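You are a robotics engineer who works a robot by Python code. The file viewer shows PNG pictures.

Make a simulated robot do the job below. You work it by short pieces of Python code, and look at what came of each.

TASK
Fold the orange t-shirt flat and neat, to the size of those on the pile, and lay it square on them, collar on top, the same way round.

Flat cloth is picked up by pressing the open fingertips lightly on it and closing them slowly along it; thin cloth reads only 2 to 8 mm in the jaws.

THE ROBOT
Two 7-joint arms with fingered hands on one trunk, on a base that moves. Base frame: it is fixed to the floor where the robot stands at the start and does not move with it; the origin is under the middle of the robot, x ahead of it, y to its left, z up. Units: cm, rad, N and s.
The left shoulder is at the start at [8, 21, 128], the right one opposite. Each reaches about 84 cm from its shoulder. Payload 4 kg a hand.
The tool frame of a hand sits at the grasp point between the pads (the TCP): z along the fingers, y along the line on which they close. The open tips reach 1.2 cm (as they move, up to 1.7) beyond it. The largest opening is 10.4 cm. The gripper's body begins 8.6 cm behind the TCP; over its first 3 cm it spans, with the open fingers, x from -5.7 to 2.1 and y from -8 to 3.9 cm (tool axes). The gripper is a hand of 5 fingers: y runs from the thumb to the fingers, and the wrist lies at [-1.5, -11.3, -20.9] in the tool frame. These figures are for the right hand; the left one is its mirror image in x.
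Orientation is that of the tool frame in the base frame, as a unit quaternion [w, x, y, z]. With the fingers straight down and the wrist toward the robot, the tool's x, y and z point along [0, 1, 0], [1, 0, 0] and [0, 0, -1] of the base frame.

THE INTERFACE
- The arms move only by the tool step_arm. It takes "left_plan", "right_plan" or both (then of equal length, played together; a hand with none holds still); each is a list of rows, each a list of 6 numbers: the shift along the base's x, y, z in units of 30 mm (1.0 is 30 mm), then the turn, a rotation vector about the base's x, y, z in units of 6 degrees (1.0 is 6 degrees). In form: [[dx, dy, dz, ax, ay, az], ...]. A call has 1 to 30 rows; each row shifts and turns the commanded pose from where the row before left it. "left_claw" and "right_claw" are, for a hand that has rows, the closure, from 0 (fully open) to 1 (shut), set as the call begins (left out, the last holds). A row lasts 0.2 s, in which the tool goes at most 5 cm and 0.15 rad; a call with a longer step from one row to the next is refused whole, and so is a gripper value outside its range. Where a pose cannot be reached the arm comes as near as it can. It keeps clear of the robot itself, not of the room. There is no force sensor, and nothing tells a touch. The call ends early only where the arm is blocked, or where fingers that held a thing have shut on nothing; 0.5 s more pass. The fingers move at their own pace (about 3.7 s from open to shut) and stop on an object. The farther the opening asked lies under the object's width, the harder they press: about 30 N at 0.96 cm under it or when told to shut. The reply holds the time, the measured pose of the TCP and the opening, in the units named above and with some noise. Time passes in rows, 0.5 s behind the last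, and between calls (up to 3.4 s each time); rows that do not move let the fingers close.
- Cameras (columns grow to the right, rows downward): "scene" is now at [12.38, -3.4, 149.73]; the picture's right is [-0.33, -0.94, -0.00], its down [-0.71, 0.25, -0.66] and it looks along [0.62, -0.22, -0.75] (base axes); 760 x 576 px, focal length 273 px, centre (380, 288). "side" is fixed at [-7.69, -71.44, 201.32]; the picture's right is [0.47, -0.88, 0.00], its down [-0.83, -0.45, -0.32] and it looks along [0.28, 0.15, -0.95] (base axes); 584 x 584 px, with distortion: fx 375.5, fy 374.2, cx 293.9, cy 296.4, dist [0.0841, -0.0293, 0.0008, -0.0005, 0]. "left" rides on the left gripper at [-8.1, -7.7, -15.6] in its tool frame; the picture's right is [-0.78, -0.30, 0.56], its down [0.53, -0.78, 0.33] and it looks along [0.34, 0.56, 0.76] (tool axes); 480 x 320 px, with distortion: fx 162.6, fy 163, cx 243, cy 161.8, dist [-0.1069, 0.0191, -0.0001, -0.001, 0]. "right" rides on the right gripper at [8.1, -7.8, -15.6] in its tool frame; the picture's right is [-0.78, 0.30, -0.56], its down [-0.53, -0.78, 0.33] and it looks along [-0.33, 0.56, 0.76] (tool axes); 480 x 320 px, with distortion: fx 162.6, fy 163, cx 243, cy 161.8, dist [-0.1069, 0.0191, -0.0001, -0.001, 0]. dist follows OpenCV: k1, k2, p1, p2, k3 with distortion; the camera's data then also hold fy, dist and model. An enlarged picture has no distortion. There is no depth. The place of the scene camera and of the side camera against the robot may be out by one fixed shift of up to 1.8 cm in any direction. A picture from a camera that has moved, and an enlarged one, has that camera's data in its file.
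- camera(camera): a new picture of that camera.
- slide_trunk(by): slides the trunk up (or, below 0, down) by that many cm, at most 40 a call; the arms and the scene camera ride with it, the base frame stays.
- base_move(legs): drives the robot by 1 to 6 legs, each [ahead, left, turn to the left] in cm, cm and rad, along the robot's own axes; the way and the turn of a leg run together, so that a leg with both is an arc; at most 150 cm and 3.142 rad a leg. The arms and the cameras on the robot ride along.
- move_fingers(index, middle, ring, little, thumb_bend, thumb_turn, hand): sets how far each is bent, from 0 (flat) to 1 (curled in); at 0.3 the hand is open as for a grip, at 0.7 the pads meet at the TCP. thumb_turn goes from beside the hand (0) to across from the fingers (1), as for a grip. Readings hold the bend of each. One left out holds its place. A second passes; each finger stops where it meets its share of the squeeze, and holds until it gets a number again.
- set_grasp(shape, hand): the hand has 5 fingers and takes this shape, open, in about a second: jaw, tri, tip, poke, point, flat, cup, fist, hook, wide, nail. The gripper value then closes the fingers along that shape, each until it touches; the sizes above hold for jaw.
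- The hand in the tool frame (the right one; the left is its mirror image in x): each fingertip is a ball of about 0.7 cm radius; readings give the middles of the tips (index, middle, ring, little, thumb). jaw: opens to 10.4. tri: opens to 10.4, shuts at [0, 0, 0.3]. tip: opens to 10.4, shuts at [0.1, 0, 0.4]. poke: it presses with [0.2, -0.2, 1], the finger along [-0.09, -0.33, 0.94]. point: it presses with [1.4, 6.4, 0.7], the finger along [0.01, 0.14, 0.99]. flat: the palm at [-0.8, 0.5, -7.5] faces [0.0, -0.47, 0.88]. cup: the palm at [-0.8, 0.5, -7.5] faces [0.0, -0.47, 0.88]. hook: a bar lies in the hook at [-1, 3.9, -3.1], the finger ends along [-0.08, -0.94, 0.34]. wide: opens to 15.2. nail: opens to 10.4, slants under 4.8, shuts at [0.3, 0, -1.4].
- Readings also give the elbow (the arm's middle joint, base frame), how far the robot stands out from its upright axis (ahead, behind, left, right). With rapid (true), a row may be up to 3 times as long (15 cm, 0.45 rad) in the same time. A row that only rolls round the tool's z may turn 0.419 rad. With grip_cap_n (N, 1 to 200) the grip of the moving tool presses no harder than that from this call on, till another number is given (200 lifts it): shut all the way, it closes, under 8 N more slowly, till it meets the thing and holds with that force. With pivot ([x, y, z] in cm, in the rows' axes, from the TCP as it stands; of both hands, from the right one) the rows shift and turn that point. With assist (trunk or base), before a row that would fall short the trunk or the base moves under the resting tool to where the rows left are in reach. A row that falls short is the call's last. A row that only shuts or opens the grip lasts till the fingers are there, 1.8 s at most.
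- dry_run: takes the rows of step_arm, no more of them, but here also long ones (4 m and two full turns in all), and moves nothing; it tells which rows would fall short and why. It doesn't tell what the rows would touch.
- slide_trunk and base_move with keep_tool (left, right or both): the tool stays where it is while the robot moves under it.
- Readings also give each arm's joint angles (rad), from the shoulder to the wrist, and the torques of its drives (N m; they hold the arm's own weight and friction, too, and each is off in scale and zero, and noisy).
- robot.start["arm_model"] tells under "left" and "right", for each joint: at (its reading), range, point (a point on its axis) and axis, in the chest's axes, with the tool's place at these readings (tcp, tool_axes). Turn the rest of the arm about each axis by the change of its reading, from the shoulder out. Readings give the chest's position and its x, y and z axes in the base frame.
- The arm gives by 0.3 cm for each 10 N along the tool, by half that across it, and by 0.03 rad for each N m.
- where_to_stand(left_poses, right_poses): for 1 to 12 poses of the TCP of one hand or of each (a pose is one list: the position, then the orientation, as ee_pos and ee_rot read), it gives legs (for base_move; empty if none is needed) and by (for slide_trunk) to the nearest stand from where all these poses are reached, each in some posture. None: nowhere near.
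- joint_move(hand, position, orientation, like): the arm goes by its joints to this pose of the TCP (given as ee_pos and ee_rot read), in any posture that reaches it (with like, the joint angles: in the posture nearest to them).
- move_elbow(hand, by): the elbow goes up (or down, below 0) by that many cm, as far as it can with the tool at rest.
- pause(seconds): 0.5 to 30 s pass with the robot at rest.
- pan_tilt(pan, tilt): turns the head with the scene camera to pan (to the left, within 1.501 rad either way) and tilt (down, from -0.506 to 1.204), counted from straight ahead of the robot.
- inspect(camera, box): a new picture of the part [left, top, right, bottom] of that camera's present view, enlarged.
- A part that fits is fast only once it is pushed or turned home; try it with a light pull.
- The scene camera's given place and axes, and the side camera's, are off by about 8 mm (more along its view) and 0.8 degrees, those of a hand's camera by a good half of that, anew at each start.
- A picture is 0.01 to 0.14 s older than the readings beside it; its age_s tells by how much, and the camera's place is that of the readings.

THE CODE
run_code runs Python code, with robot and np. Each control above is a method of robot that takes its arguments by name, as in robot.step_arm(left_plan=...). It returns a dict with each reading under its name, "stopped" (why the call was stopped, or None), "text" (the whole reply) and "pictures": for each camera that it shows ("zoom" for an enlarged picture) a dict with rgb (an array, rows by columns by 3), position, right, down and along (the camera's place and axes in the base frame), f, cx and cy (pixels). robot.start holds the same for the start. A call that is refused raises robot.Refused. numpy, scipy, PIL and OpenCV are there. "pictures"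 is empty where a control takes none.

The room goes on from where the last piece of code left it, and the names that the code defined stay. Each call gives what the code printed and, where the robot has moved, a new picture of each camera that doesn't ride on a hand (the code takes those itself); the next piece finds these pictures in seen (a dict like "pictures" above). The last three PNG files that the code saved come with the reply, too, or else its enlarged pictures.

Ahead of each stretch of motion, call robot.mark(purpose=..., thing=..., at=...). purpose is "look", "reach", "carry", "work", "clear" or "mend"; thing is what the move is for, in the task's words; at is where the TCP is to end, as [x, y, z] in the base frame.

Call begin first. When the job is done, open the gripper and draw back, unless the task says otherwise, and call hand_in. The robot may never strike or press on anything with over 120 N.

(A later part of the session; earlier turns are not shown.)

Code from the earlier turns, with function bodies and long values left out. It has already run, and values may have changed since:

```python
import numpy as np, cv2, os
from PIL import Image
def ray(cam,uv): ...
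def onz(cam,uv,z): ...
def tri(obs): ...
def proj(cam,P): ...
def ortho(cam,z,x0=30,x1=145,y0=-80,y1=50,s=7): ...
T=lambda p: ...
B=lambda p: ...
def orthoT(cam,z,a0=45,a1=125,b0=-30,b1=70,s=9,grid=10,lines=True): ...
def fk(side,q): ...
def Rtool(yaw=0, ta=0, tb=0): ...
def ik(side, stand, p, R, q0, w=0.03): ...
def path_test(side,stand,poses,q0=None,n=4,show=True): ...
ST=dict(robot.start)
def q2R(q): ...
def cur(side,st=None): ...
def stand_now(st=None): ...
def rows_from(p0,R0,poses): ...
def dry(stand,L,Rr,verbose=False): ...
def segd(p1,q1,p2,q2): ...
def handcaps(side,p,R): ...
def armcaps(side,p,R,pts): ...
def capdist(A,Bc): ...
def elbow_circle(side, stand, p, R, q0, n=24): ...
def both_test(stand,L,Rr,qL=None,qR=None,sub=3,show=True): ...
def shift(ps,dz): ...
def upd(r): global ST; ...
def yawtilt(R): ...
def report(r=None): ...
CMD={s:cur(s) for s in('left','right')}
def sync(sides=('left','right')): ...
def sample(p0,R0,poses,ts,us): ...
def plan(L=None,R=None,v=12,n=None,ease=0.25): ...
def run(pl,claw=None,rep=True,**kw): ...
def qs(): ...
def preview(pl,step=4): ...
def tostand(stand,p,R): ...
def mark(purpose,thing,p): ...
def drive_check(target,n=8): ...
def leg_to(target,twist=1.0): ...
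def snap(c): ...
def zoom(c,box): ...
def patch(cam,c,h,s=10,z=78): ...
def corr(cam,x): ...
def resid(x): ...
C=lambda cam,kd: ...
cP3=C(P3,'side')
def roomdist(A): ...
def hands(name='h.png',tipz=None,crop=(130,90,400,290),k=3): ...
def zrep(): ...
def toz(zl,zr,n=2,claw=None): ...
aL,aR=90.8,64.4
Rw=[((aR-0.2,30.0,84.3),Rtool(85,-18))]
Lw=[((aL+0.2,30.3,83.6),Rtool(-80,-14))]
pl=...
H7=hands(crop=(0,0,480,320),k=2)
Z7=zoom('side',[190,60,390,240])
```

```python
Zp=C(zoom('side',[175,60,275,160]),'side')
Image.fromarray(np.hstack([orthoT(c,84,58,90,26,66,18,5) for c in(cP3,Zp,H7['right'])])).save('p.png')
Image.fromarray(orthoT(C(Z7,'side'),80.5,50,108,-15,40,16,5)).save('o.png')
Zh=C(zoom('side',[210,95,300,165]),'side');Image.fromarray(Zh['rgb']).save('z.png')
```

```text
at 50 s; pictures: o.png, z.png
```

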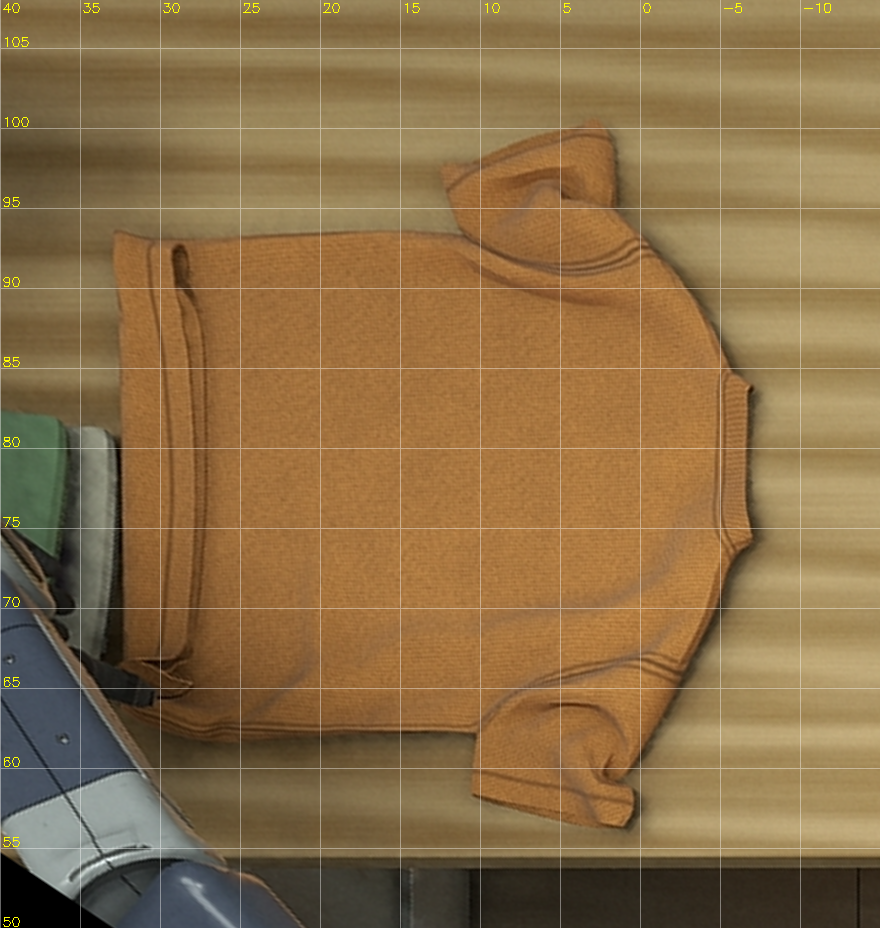

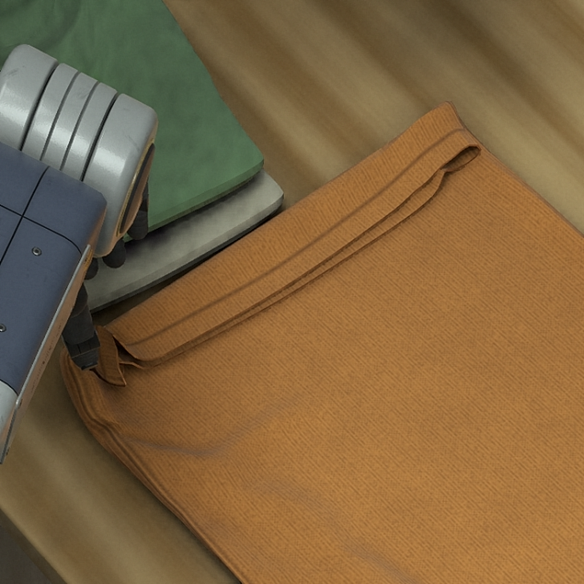

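View /workdir/runs/start0/p.png

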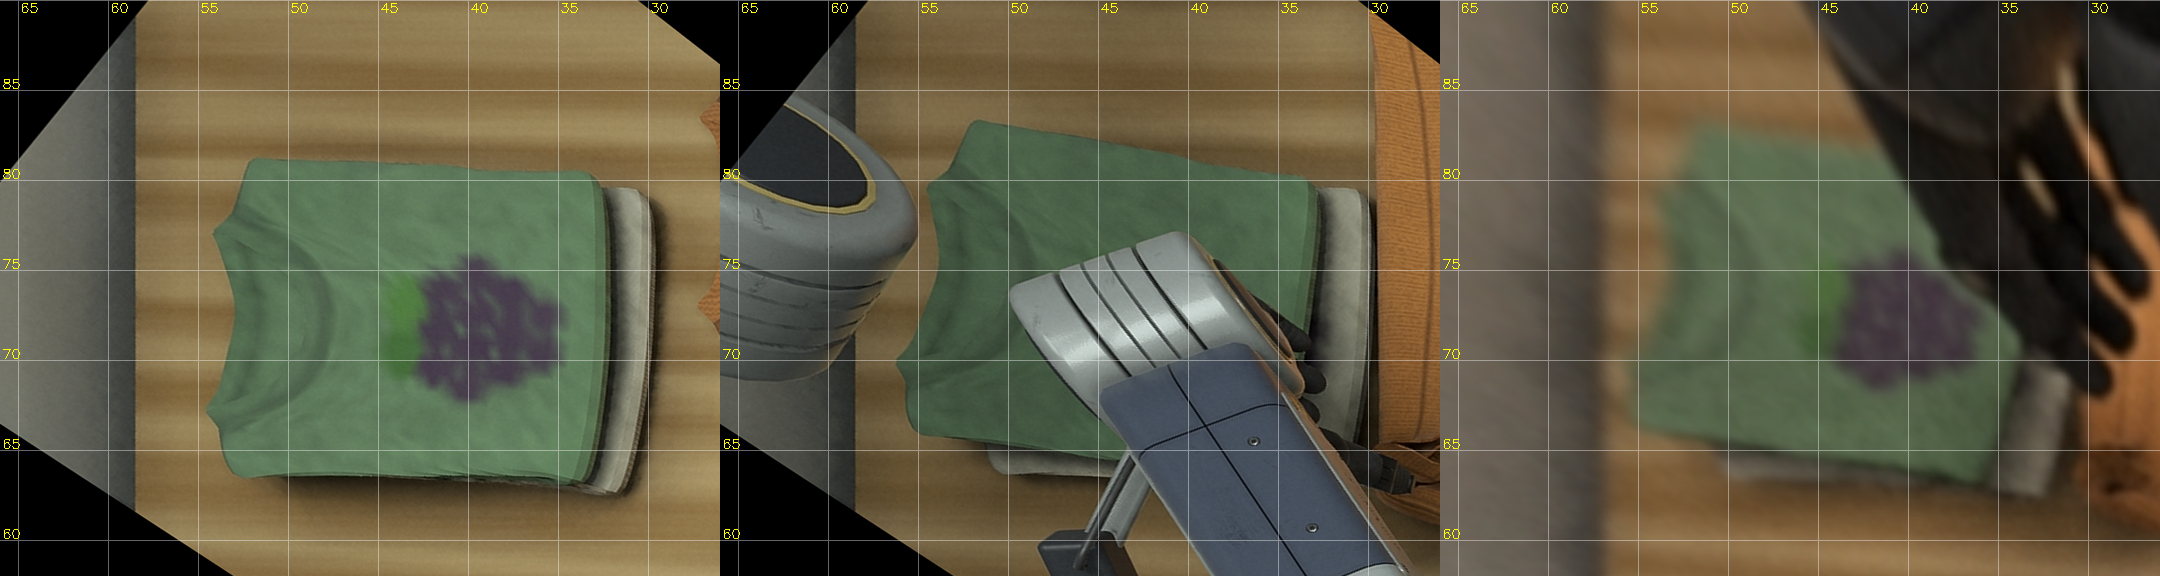

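```python
def sim_base(target,L,Rr,q=None,n=6):
    sn=np.array(stand_now());qL,qR=q or qs()
    for t in np.linspace(0,1,n+1)[1:]:
        s=tuple(sn+(np.array(target)-sn)*t)
        qL,qR=both_test(s,[L],[Rr],qL,qR,show=(t==1 or abs(t-.5)<.01))
    return qL,qR
for S2 in[(28,14,0,132),(26,16,0,128)]:
    print('==',S2)
    q=sim_base(S2,CMD['left'],CMD['right'])
    Lw=[CMD['left'],((78,25,88),Rtool(0)),((78,25,81.5),Rtool(0)),((78,25,81.5),Rtool(0)),
        ((93,25,81.3),Rtool(0)),((88,25,88),Rtool(0,0,-20)),((81,25,83),Rtool(0,0,-40)),((63,25,86),Rtool(0)),((63,25,81.3),Rtool(0)),((69,25,88),Rtool(0,0,15)),((76,25,83),Rtool(0,0,35))]
    Rw=[CMD['right'],((79,-1,88),Rtool(0)),((79,-1,81.3),Rtool(0)),((79,-12,81.3),Rtool(0)),
        ((100,-5,81.3),Rtool(0)),((88,-5,95),Rtool(0,0,-20)),((72,-5,83),Rtool(0,0,-40)),((58,-5,86),Rtool(0)),((56,-5,81.3),Rtool(0)),((69,-5,95),Rtool(0,0,15)),((84,-5,83),Rtool(0,0,35))]
    both_test(S2,Lw,Rw,*q)
```

```text
== (28, 14, 0, 132)
L [91. 33. 94.] e0.0 elb [ 61.  27. 115.] 14 wrist-wall | R [61. 23. 94.] e0.0 elb [ 38. -10. 110.] 17 upper-can | self 3 upper-neck q6 -1.5 -1.1
L [91. 33. 94.] e0.0 elb [ 60.  30. 115.] 14 wrist-wall | R [61. 23. 94.] e0.0 elb [ 44. -13. 104.] 12 upper-can | self 5 upper-palm q6 -1.5 -1.2
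L [91. 33. 94.] e0.0 elb [ 60.  30. 115.] 14 wrist-wall | R [61. 23. 94.] e0.0 elb [ 44. -13. 104.] 12 upper-can | self 5 upper-palm q6 -1.5 -1.2
L [78. 25. 88.] e0.0 elb [ 37.  21. 105.] 23 upper-wall | R [79. -1. 88.] e0.0 elb [ 40. -13. 103.] 12 upper-counter | self 3 cam-cam q6 -1.0 -1.1
L [78. 25. 82.] e0.0 elb [ 37.  23. 105.] 23 upper-wall | R [79. -1. 81.] e0.0 elb [ 39. -12. 103.] 12 upper-counter | self 3 cam-cam q6 -0.8 -0.9
L [78. 25. 82.] e0.0 elb [ 37.  23. 105.] 23 upper-wall | R [ 79. -12.  81.] e0.0 elb [ 38. -12. 103.] 7 palm-counter | self 14 cam-cam q6 -0.8 -0.8
L [93. 25. 81.] e0.0 elb [ 53.  22. 112.] 23 upper-wall | R [100.  -5.  81.] e0.8 elb [ 60.  -9. 115.] 15 wrist-counter | self 9 cam-cam q6 -0.6 -0.4
L [88. 25. 88.] e0.0 elb [ 40.  23. 105.] 23 upper-wall | R [88. -5. 95.] e0.0 elb [ 42. -12. 103.] 12 upper-counter | self 9 cam-cam q6 -0.5 -0.8
L [81. 25. 83.] e0.0 elb [ 31.  25. 104.] 23 upper-wall | R [72. -5. 83.] e0.0 elb [ 23.  -7. 105.] 11 wrist-counter | self 10 cam-cam q6 0.3 0.3
L [63. 25. 86.] e3.2 elb [ 31.   8. 120.] 23 upper-wall | R [58. -5. 86.] e0.0 elb [ 17.  -5. 109.] 14 palm-counter | self 5 upper-upper q6 0.6 -0.8
L [63. 25. 81.] e2.5 elb [ 31.  10. 116.] 23 upper-wall | R [56. -5. 81.] e0.0 elb [ 16.  -5. 110.] 14 palm-counter | self 8 upper-upper q6 0.6 -0.6
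L [69. 25. 88.] e7.2 elb [ 45.   7. 133.] 23 upper-wall | R [69. -5. 95.] e0.0 elb [ 38.  -7. 102.] 16 fing-counter | self 7 upper-upper q6 0.1 -1.7
L [76. 25. 83.] e0.0 elb [ 58.  16. 125.] 23 upper-wall | R [84. -5. 83.] e0.0 elb [ 57.  -7. 111.] 14 palm-counter | self 9 cam-cam q6 -0.9 -1.3
== (26, 16, 0, 128)
L [91. 33. 94.] e0.0 elb [ 61.  28. 113.] 14 wrist-wall | R [61. 23. 94.] e0.0 elb [ 38. -10. 108.] 16 upper-can | self 3 upper-palm q6 -1.6 -1.1
L [91. 33. 94.] e0.0 elb [ 59.  31. 113.] 14 wrist-wall | R [61. 23. 94.] e0.0 elb [ 45. -12. 101.] 12 upper-counter | self 5 upper-palm q6 -1.5 -1.3
L [91. 33. 94.] e0.0 elb [ 59.  31. 113.] 14 wrist-wall | R [61. 23. 94.] e0.0 elb [ 45. -12. 101.] 12 upper-counter | self 5 upper-palm q6 -1.5 -1.3
L [78. 25. 88.] e0.0 elb [ 38.  21. 103.] 21 upper-wall | R [79. -1. 88.] e0.0 elb [ 41. -13. 100.] 10 upper-counter | self 3 cam-cam q6 -1.1 -1.2
L [78. 25. 82.] e0.0 elb [ 37.  23. 102.] 21 upper-wall | R [79. -1. 81.] e0.0 elb [ 39. -12.  99.] 10 upper-counter | self 3 cam-cam q6 -0.9 -1.0
L [78. 25. 82.] e0.0 elb [ 37.  23. 102.] 21 upper-wall | R [ 79. -12.  81.] e0.0 elb [ 38. -14. 100.] 7 palm-counter | self 14 cam-cam q6 -0.9 -0.9
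L [93. 25. 81.] e0.0 elb [ 52.  23. 109.] 21 upper-wall | R [100.  -5.  81.] e0.7 elb [ 60.  -8. 113.] 15 wrist-counter | self 9 cam-cam q6 -0.7 -0.5
L [88. 25. 88.] e0.0 elb [ 40.  23. 102.] 21 upper-wall | R [88. -5. 95.] e0.0 elb [ 43. -13. 100.] 11 upper-counter | self 9 cam-cam q6 -0.6 -0.9
L [81. 25. 83.] e0.0 elb [ 30.  26. 100.] 21 upper-wall | R [72. -5. 83.] e0.0 elb [ 21.  -8. 101.] 11 wrist-counter | self 10 cam-cam q6 0.1 0.2
L [63. 25. 86.] e0.0 elb [ 30.   9. 118.] 21 upper-wall | R [58. -5. 86.] e0.0 elb [ 17.  -4. 103.] 14 palm-counter | self 4 upper-upper q6 -0.7 -1.0
L [63. 25. 81.] e0.0 elb [ 29.  11. 115.] 21 upper-wall | R [56. -5. 81.] e0.0 elb [ 15.  -4. 105.] 14 palm-counter | self 6 upper-upper q6 -0.6 -0.8
L [69. 25. 88.] e0.0 elb [ 42.   9. 123.] 21 upper-wall | R [69. -5. 95.] e0.0 elb [41. -5. 99.] 16 fing-counter | self 5 upper-upper q6 -0.9 -1.8
L [76. 25. 83.] e0.0 elb [ 53.  16. 119.] 21 upper-wall | R [84. -5. 83.] e0.0 elb [ 57.  -5. 109.] 14 palm-counter | self 9 cam-cam q6 -1.1 -1.4
at 50 s; pictures: none, as the robot has not moved
```

```python
mark('reach','hem and shoulders of the orange t-shirt',(79,-1,84))
r=upd(robot.base_move(legs=[leg_to((28,14,0))],keep_tool='both'));sync();report(r)
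r=upd(robot.pan_tilt(pan=-0.05,tilt=1.1))
pl=plan([((78,25,95),Rtool(-4))],[((79,-2,95),Rtool(4))],v=16);preview(pl)
```

```text
left [90.74 33.33 93.99] yaw/tilt -59.8 0.3 gap 4.29 elbow [ 60.  36. 128.] q [ 0.1   0.97  0.92  0.16 -0.1  -1.01 -1.67] room 14 wrist-wall
right [60.85 23.15 94.07] yaw/tilt 65.1 0.3 gap 4.22 elbow [ 38. -11. 116.] q [ 0.65  0.14 -1.54  1.46  0.35 -0.85 -0.35] room 17 upper-can
stand [ 28.1  14.3  -0.  146. ] self 16 cam-fing t 55.5
L [88. 31. 94.] e0.0 elb [ 55.  29. 123.] 17 wrist-wall | R [65. 17. 94.] e0.0 elb [ 32.  -6. 116.] 25 upper-can | self 10 upper-cam q6 -1.1 -0.9
L [82. 28. 95.] e0.0 elb [ 45.  23. 120.] 23 wrist-wall | R [73.  7. 95.] e0.0 elb [ 34.  -7. 116.] 21 fore-can | self 10 cam-cam q6 -0.9 -0.9
L [78. 25. 95.] e0.0 elb [ 39.  18. 121.] 23 upper-wall | R [79. -2. 95.] e0.0 elb [ 38. -11. 116.] 17 fore-can | self 5 cam-cam q6 -0.7 -0.8
L [78. 25. 95.] e0.0 elb [ 39.  18. 122.] 23 upper-wall | R [79. -2. 95.] e0.0 elb [ 39. -11. 117.] 16 fore-can | self 5 cam-cam q6 -0.7 -0.8
13 rows: every row is in reach
at 57 s; pictures: scene, side
```

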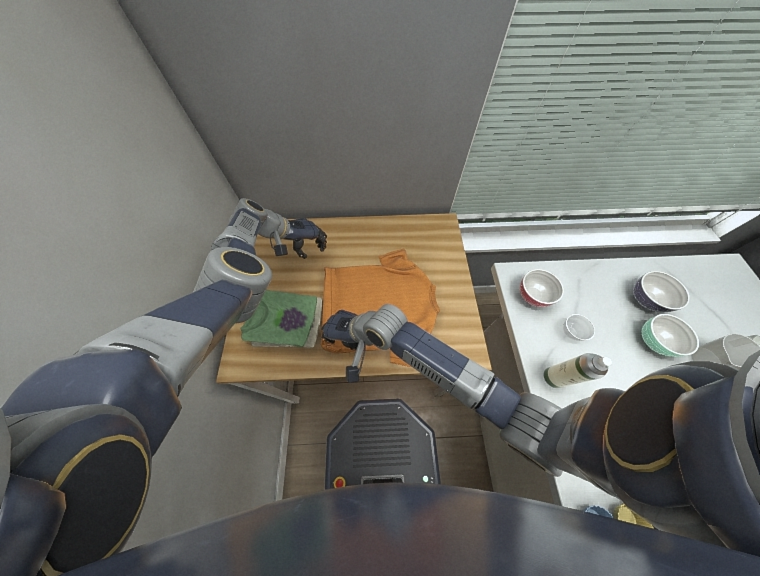

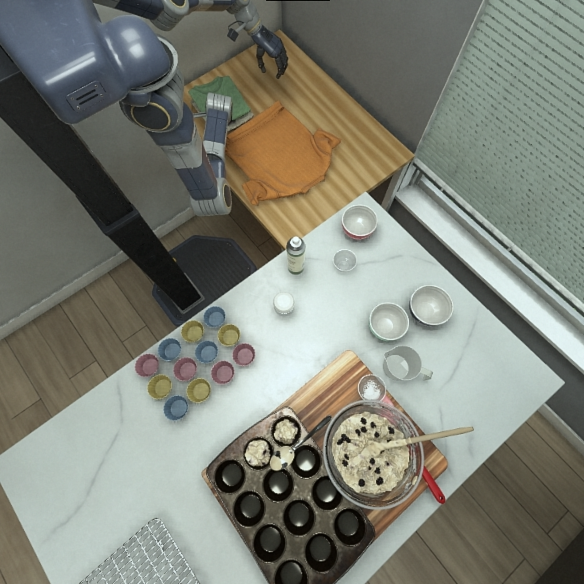

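```python
pl=plan([((78,24.3,95),Rtool(-2))],[((79,-1.5,95),Rtool(2))],v=16)
r=run(pl,claw=0.0,rep=False)
r=upd(robot.slide_trunk(by=-11));sync();report(r)
print(ST['left_fingertips'],ST['right_fingertips'])
H8=hands(tipz=80.5,crop=(100,60,420,320),k=3)
Zs=C(zoom('scene',[270,190,490,380]),'scene');Image.fromarray(Zs['rgb']).save('z.png')
```

```text
left [77.96 24.32 84.09] yaw/tilt -2.3 0.1 gap 9.77 elbow [ 37.  22. 108.] q [-1.36  0.46  1.57  1.39 -0.32 -0.77 -0.24] room 23 upper-wall
right [78.89 -1.42 84.09] yaw/tilt 2.0 0.3 gap 9.54 elbow [ 39. -14. 106.] q [ 0.91  0.28 -1.31  1.39  0.02 -0.86  0.43] room 12 upper-can
stand [ 28.1  14.3  -0.  135.1] self 4 cam-cam t 62.4
[[-0.63, 5.68, 0.26], [1.1, 5.91, 0.37], [2.8, 6.0, 0.08], [4.3, 5.42, -1.84], [-0.01, -5.89, 0.26]] [[0.58, 5.78, 0.28], [-1.11, 5.88, 0.37], [-2.78, 6.01, 0.05], [-4.31, 5.61, -1.78], [-0.02, -5.99, 0.11]]
at 64 s; pictures: scene, side, h.png, z.png
```

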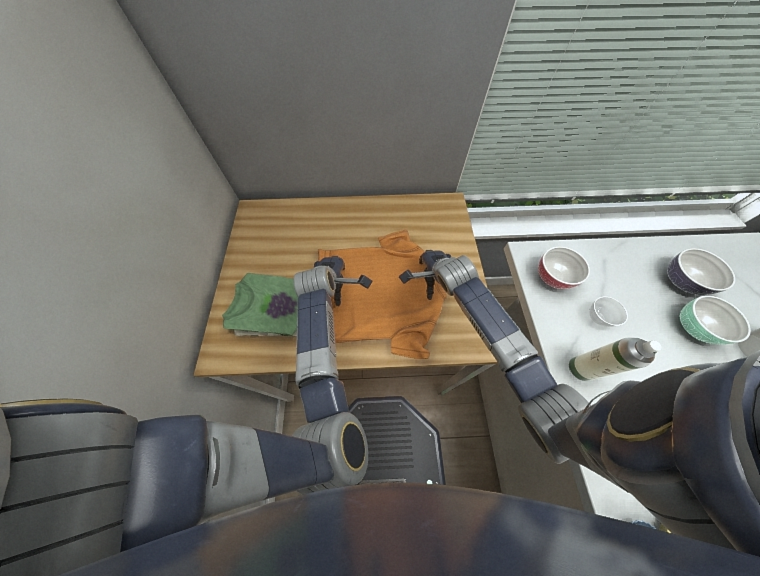

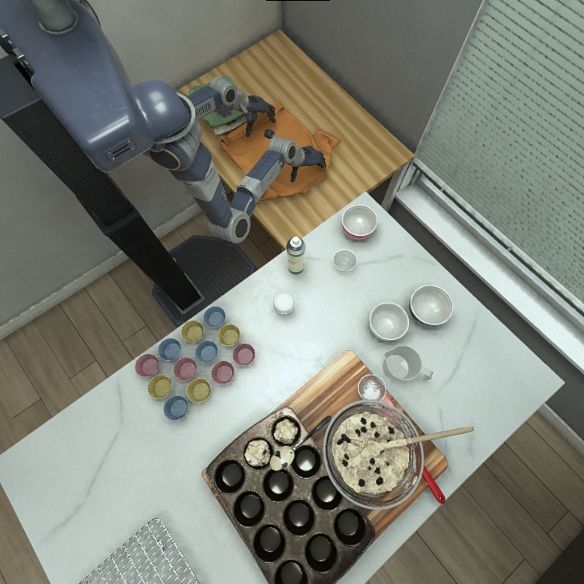

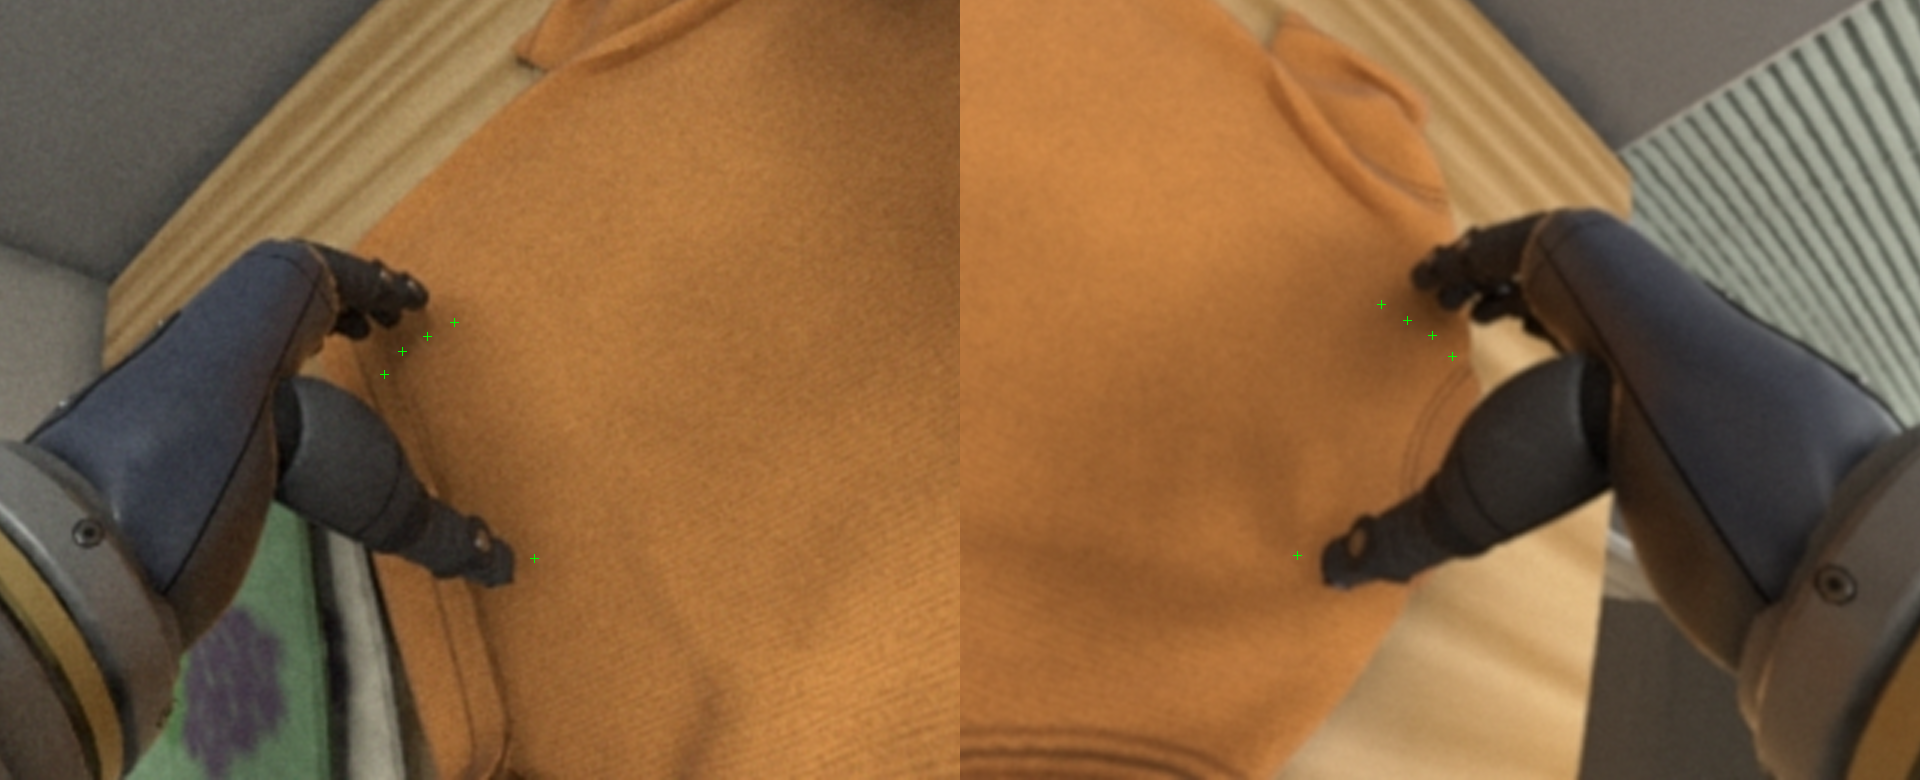

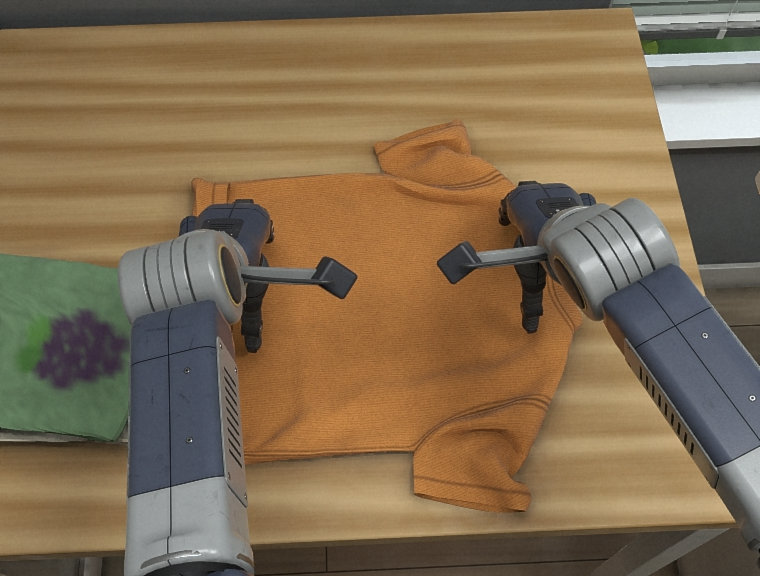

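```python
mark('mend','folded-back hem of the orange t-shirt',(77.5,-12,81.1))
RLs=Rtool(-2,0,-0.8);RRs=Rtool(2,0,-1)
r=run(plan([((78,24.8,81.65),RLs)],[((79,-1.5,81.1),RRs)],n=5),rep=False);zrep()
r=run(plan([((77.8,26.2,81.6),RLs)],[((78.2,-7.5,81.1),RRs)],v=5),rep=False);zrep()
H8=hands(crop=(100,60,420,320),k=3)
Zh=C(zoom('side',[200,80,360,220]),'side');Image.fromarray(Zh['rgb']).save('z.png')
```

```text
left cmd [78.   24.8  81.65] meas [77.95 24.86 81.63] dz -0.02 gap 9.77 tq [0.0, 5.03, -2.42, 5.42, 0.03, 0.89, 0.03] tipz [0.26, 0.37, 0.08, -1.84, 0.26]
right cmd [79.  -1.5 81.1] meas [79.06 -1.46 81.25] dz 0.15 gap 9.54 tq [-0.67, 7.4, 1.8, 5.29, -0.13, 0.38, 0.09] tipz [0.28, 0.37, 0.05, -1.78, 0.11]
left cmd [77.8 26.2 81.6] meas [77.76 26.21 81.57] dz -0.03 gap 9.77 tq [-0.29, 4.88, -2.12, 5.73, 0.07, 0.8, 0.03] tipz [0.26, 0.37, 0.12, -1.84, 0.26]
right cmd [78.2 -7.5 81.1] meas [78.29 -7.3  81.27] dz 0.17 gap 9.27 tq [-0.03, 6.59, 2.03, 5.08, -0.18, 0.14, 0.03] tipz [0.28, 0.37, 0.05, -1.78, 0.16]
at 68 s; pictures: scene, side, h.png, z.png
```

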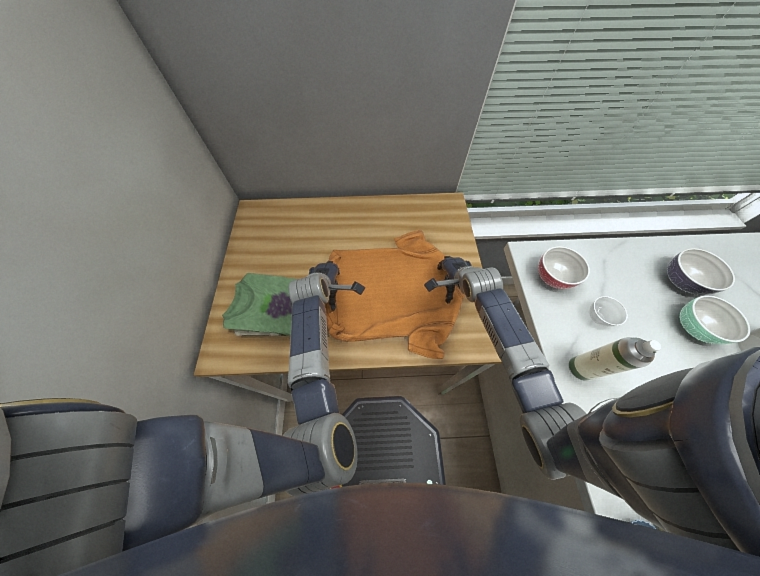

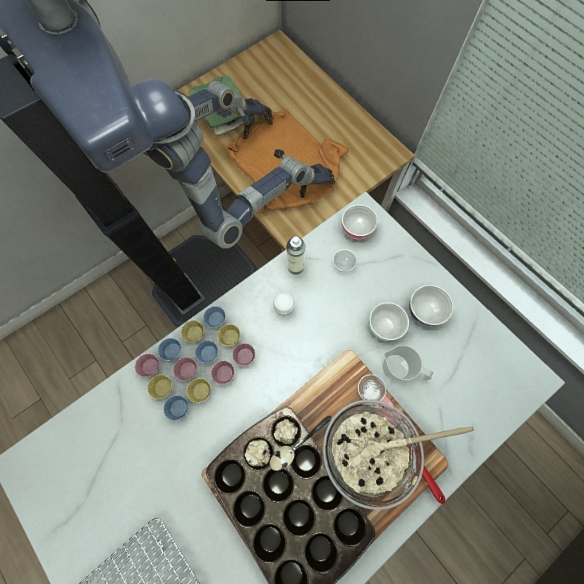

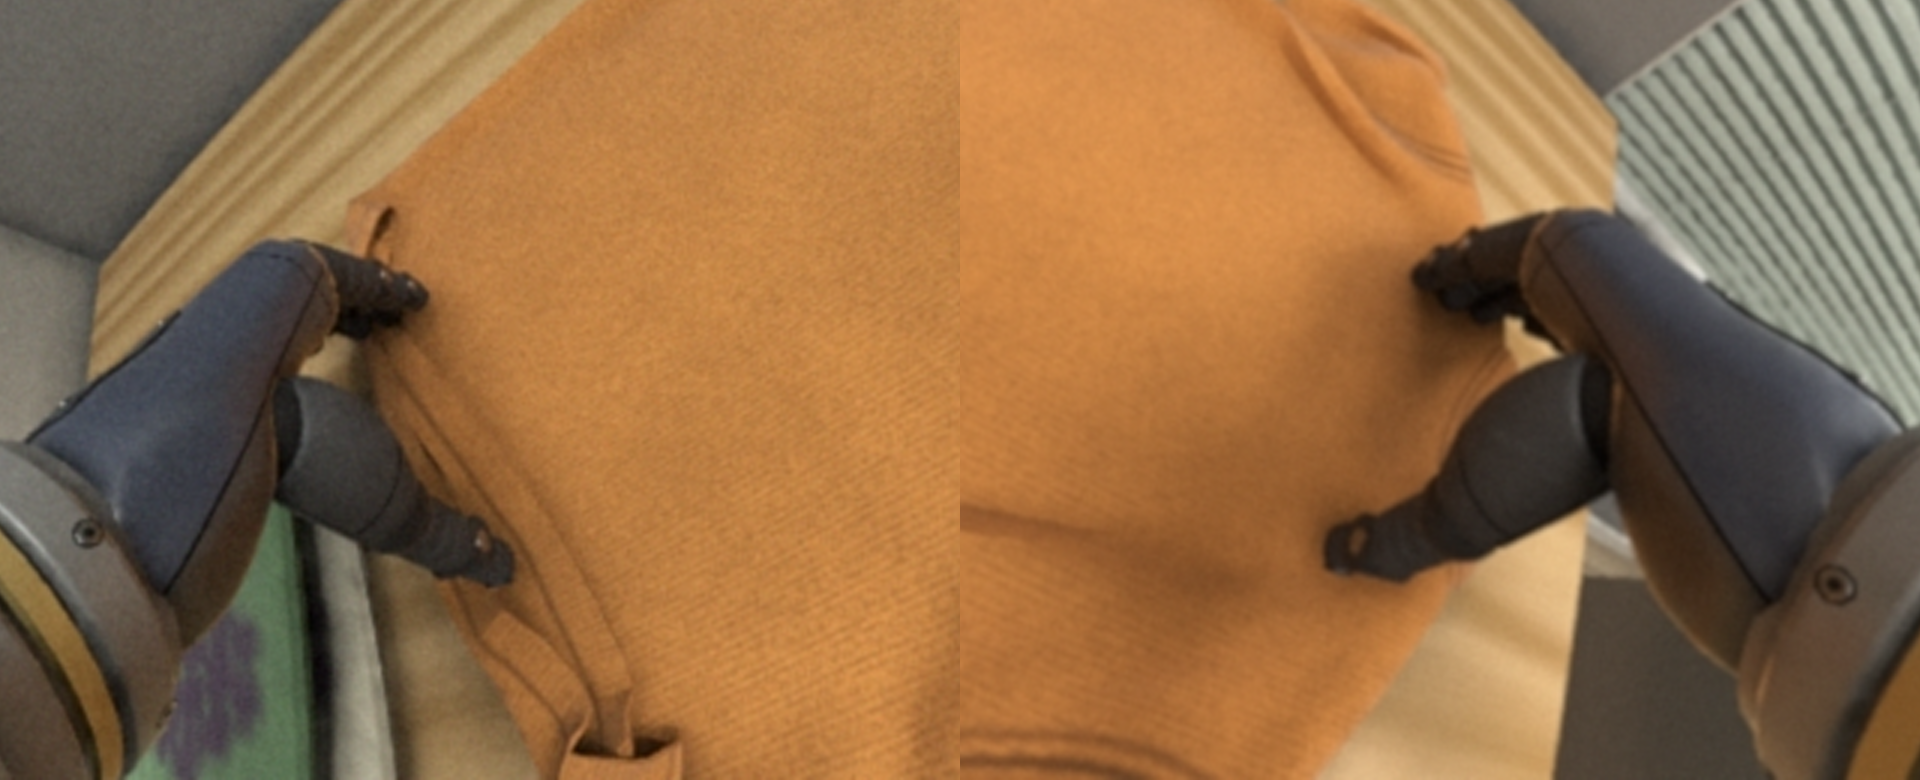

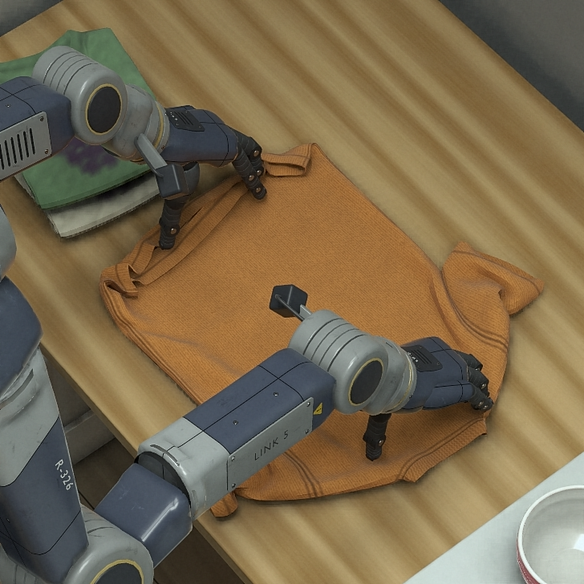

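```python
Zh=C(zoom('side',[218,105,298,175]),'side');Image.fromarray(Zh['rgb']).save('z.png')
Zs=C(zoom('scene',[290,235,410,350]),'scene');Image.fromarray(Zs['rgb']).save('z2.png')
Image.fromarray(np.hstack([orthoT(c,80.8,58,98,16,36,20,5) for c in(Zh,H8['left'],Zs)])).save('o.png')
```

```text
at 71 s; pictures: z.png, z2.png, o.png
```

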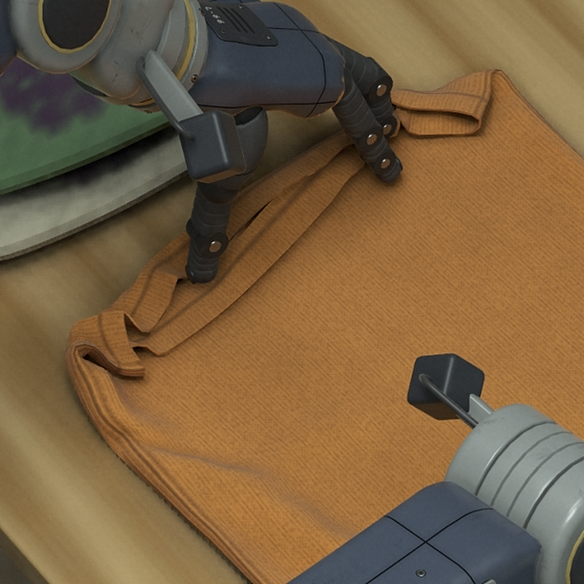

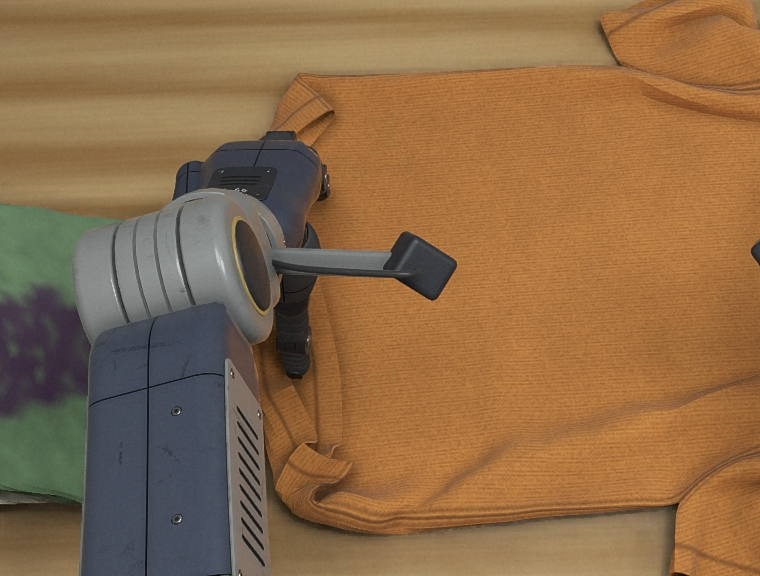

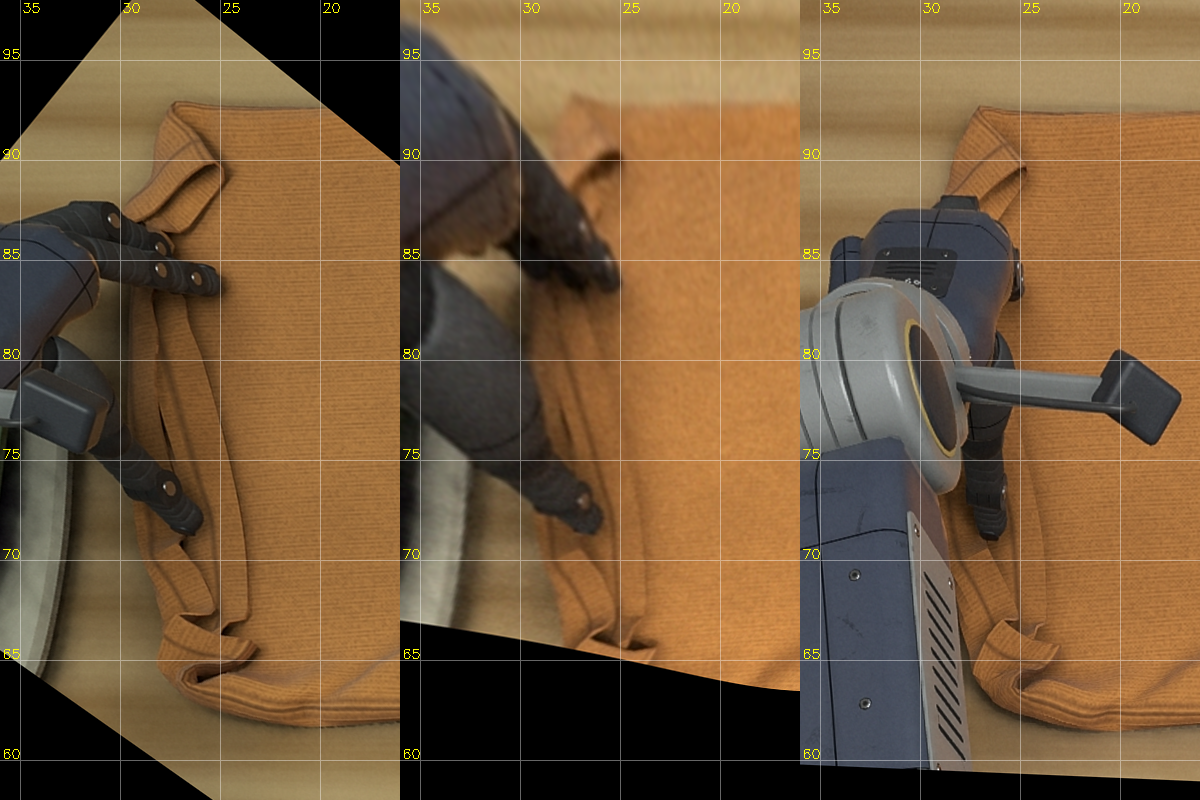

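```python
RLs=Rtool(-2,0,-1.3)
r=run(plan([((77.8,26.2,81.27),RLs)],[((78.2,-7.5,81.05),RRs)],n=2),rep=False);zrep()
r=run(plan([((77.6,28.3,81.27),RLs)],[((77.6,-12.3,81.05),RRs)],v=4.5),rep=False);zrep()
H8=hands(crop=(100,60,420,320),k=3)
Zh=C(zoom('side',[218,105,298,175]),'side');Image.fromarray(Zh['rgb']).save('z.png')
Zs=C(zoom('scene',[290,210,490,370]),'scene');Image.fromarray(Zs['rgb']).save('z2.png')
```

```text
left cmd [77.8  26.2  81.27] meas [77.76 26.23 81.3 ] dz 0.03 gap 9.77 tq [-0.16, 4.89, -1.83, 5.18, -0.01, 0.64, 0.03] tipz [0.26, 0.37, 0.12, -1.84, 0.26]
right cmd [78.2  -7.5  81.05] meas [78.31 -7.38 81.24] dz 0.19 gap 9.14 tq [-0.37, 6.55, 1.89, 5.08, -0.08, 0.27, 0.07] tipz [0.28, 0.42, 0.05, -1.78, 0.15]
left cmd [77.6  28.3  81.27] meas [77.52 28.32 81.23] dz -0.04 gap 9.9 tq [0.1, 4.05, -1.89, 5.52, 0.07, 0.91, 0.03] tipz [0.26, 0.37, 0.12, -1.84, 0.08]
right cmd [ 77.6  -12.3   81.05] meas [ 77.72 -12.17  81.25] dz 0.20 gap 9.14 tq [1.08, 7.3, 1.9, 5.04, -0.11, 0.42, 0.02] tipz [0.28, 0.34, 0.05, -1.78, 0.22]
at 77 s; pictures: scene, side, h.png, z.png, z2.png
```

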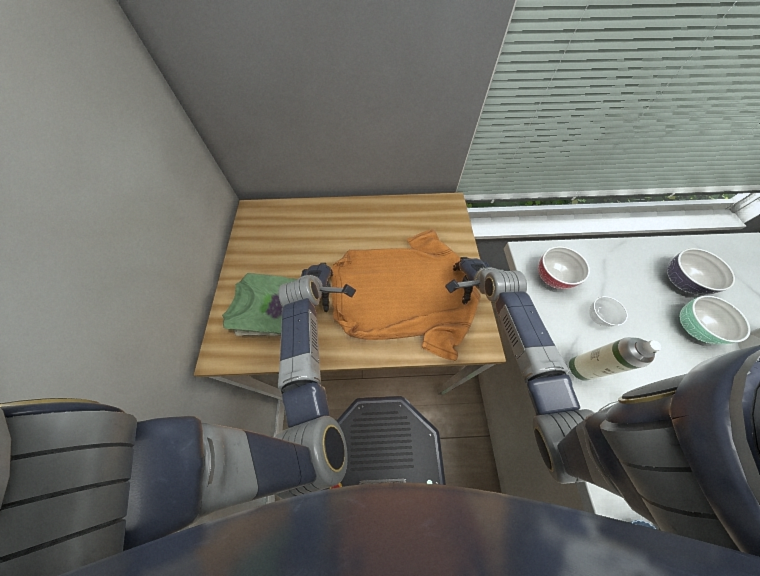

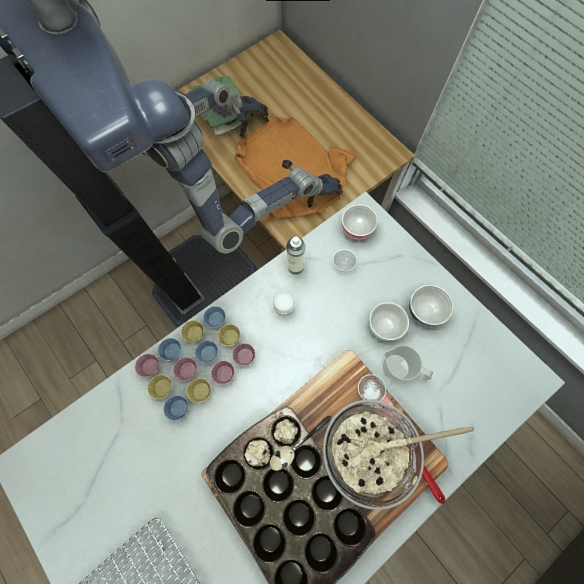

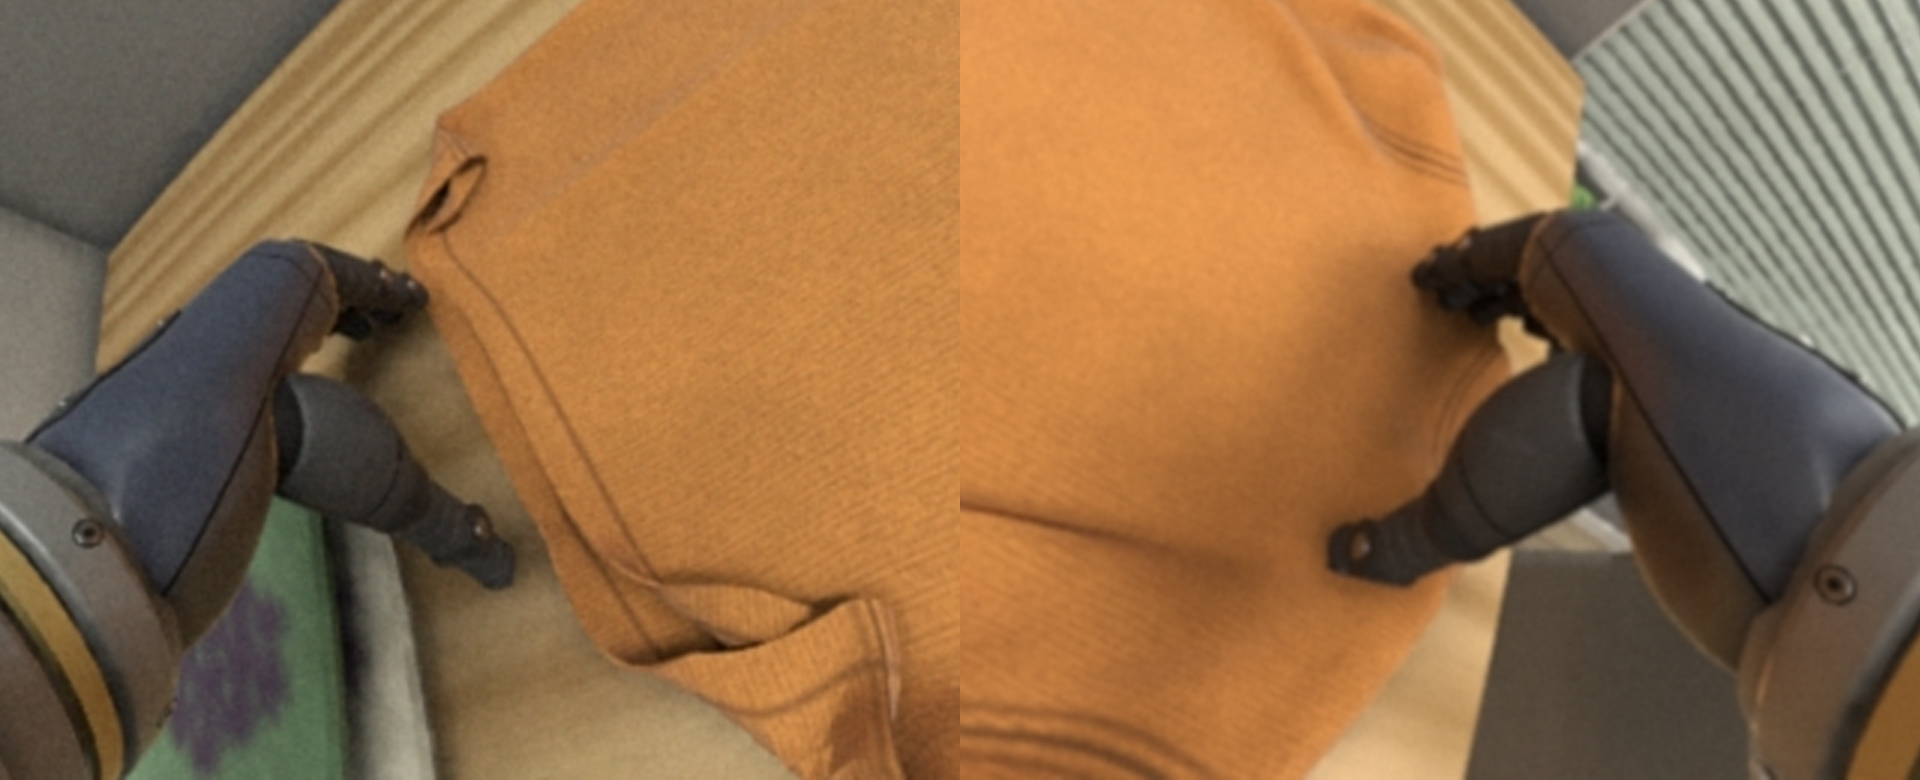

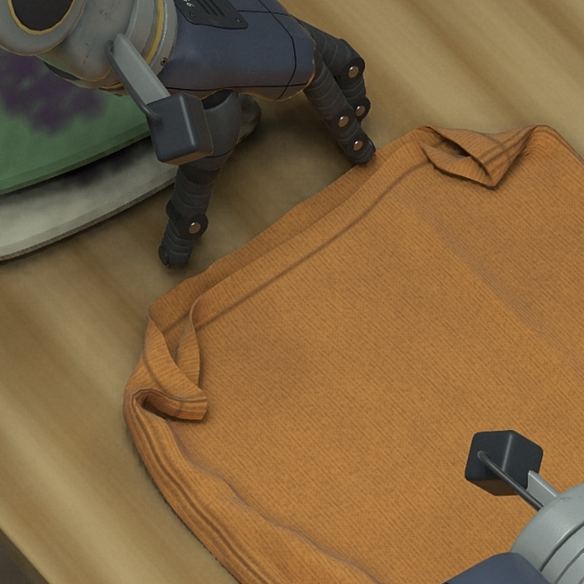

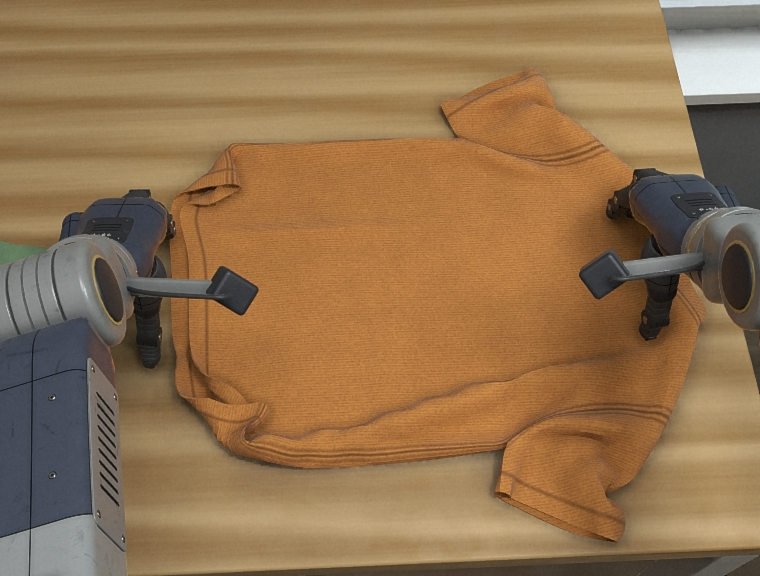

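```python
Zw=C(zoom('side',[215,100,365,235]),'side')
Image.fromarray(np.hstack([orthoT(c,80.6,52,106,-22,34,15,5) for c in(Zs,Zw)])).save('o.png')
def both(o1,o2): 
    p,r=tri([o1,o2]);return T(p).round(1),np.round(r,2)
print('far ear tip',both((Zs,(241,187)),(Zh,(491,187))),'near ear tip',both((Zs,(267,403)),(Zh,(205,417))))
print('far notch',both((Zs,(231,144)),(Zh,(541,125))))
```

```text
far ear tip (array([87.5, 21.2, 80.9]), array([0.04, 0.04])) near ear tip (array([66.9, 19.1, 80.8]), array([0.26, 0.26]))
far notch (array([91.6, 22.1, 81.8]), array([0.02, 0.02]))
at 79 s; pictures: o.png
```

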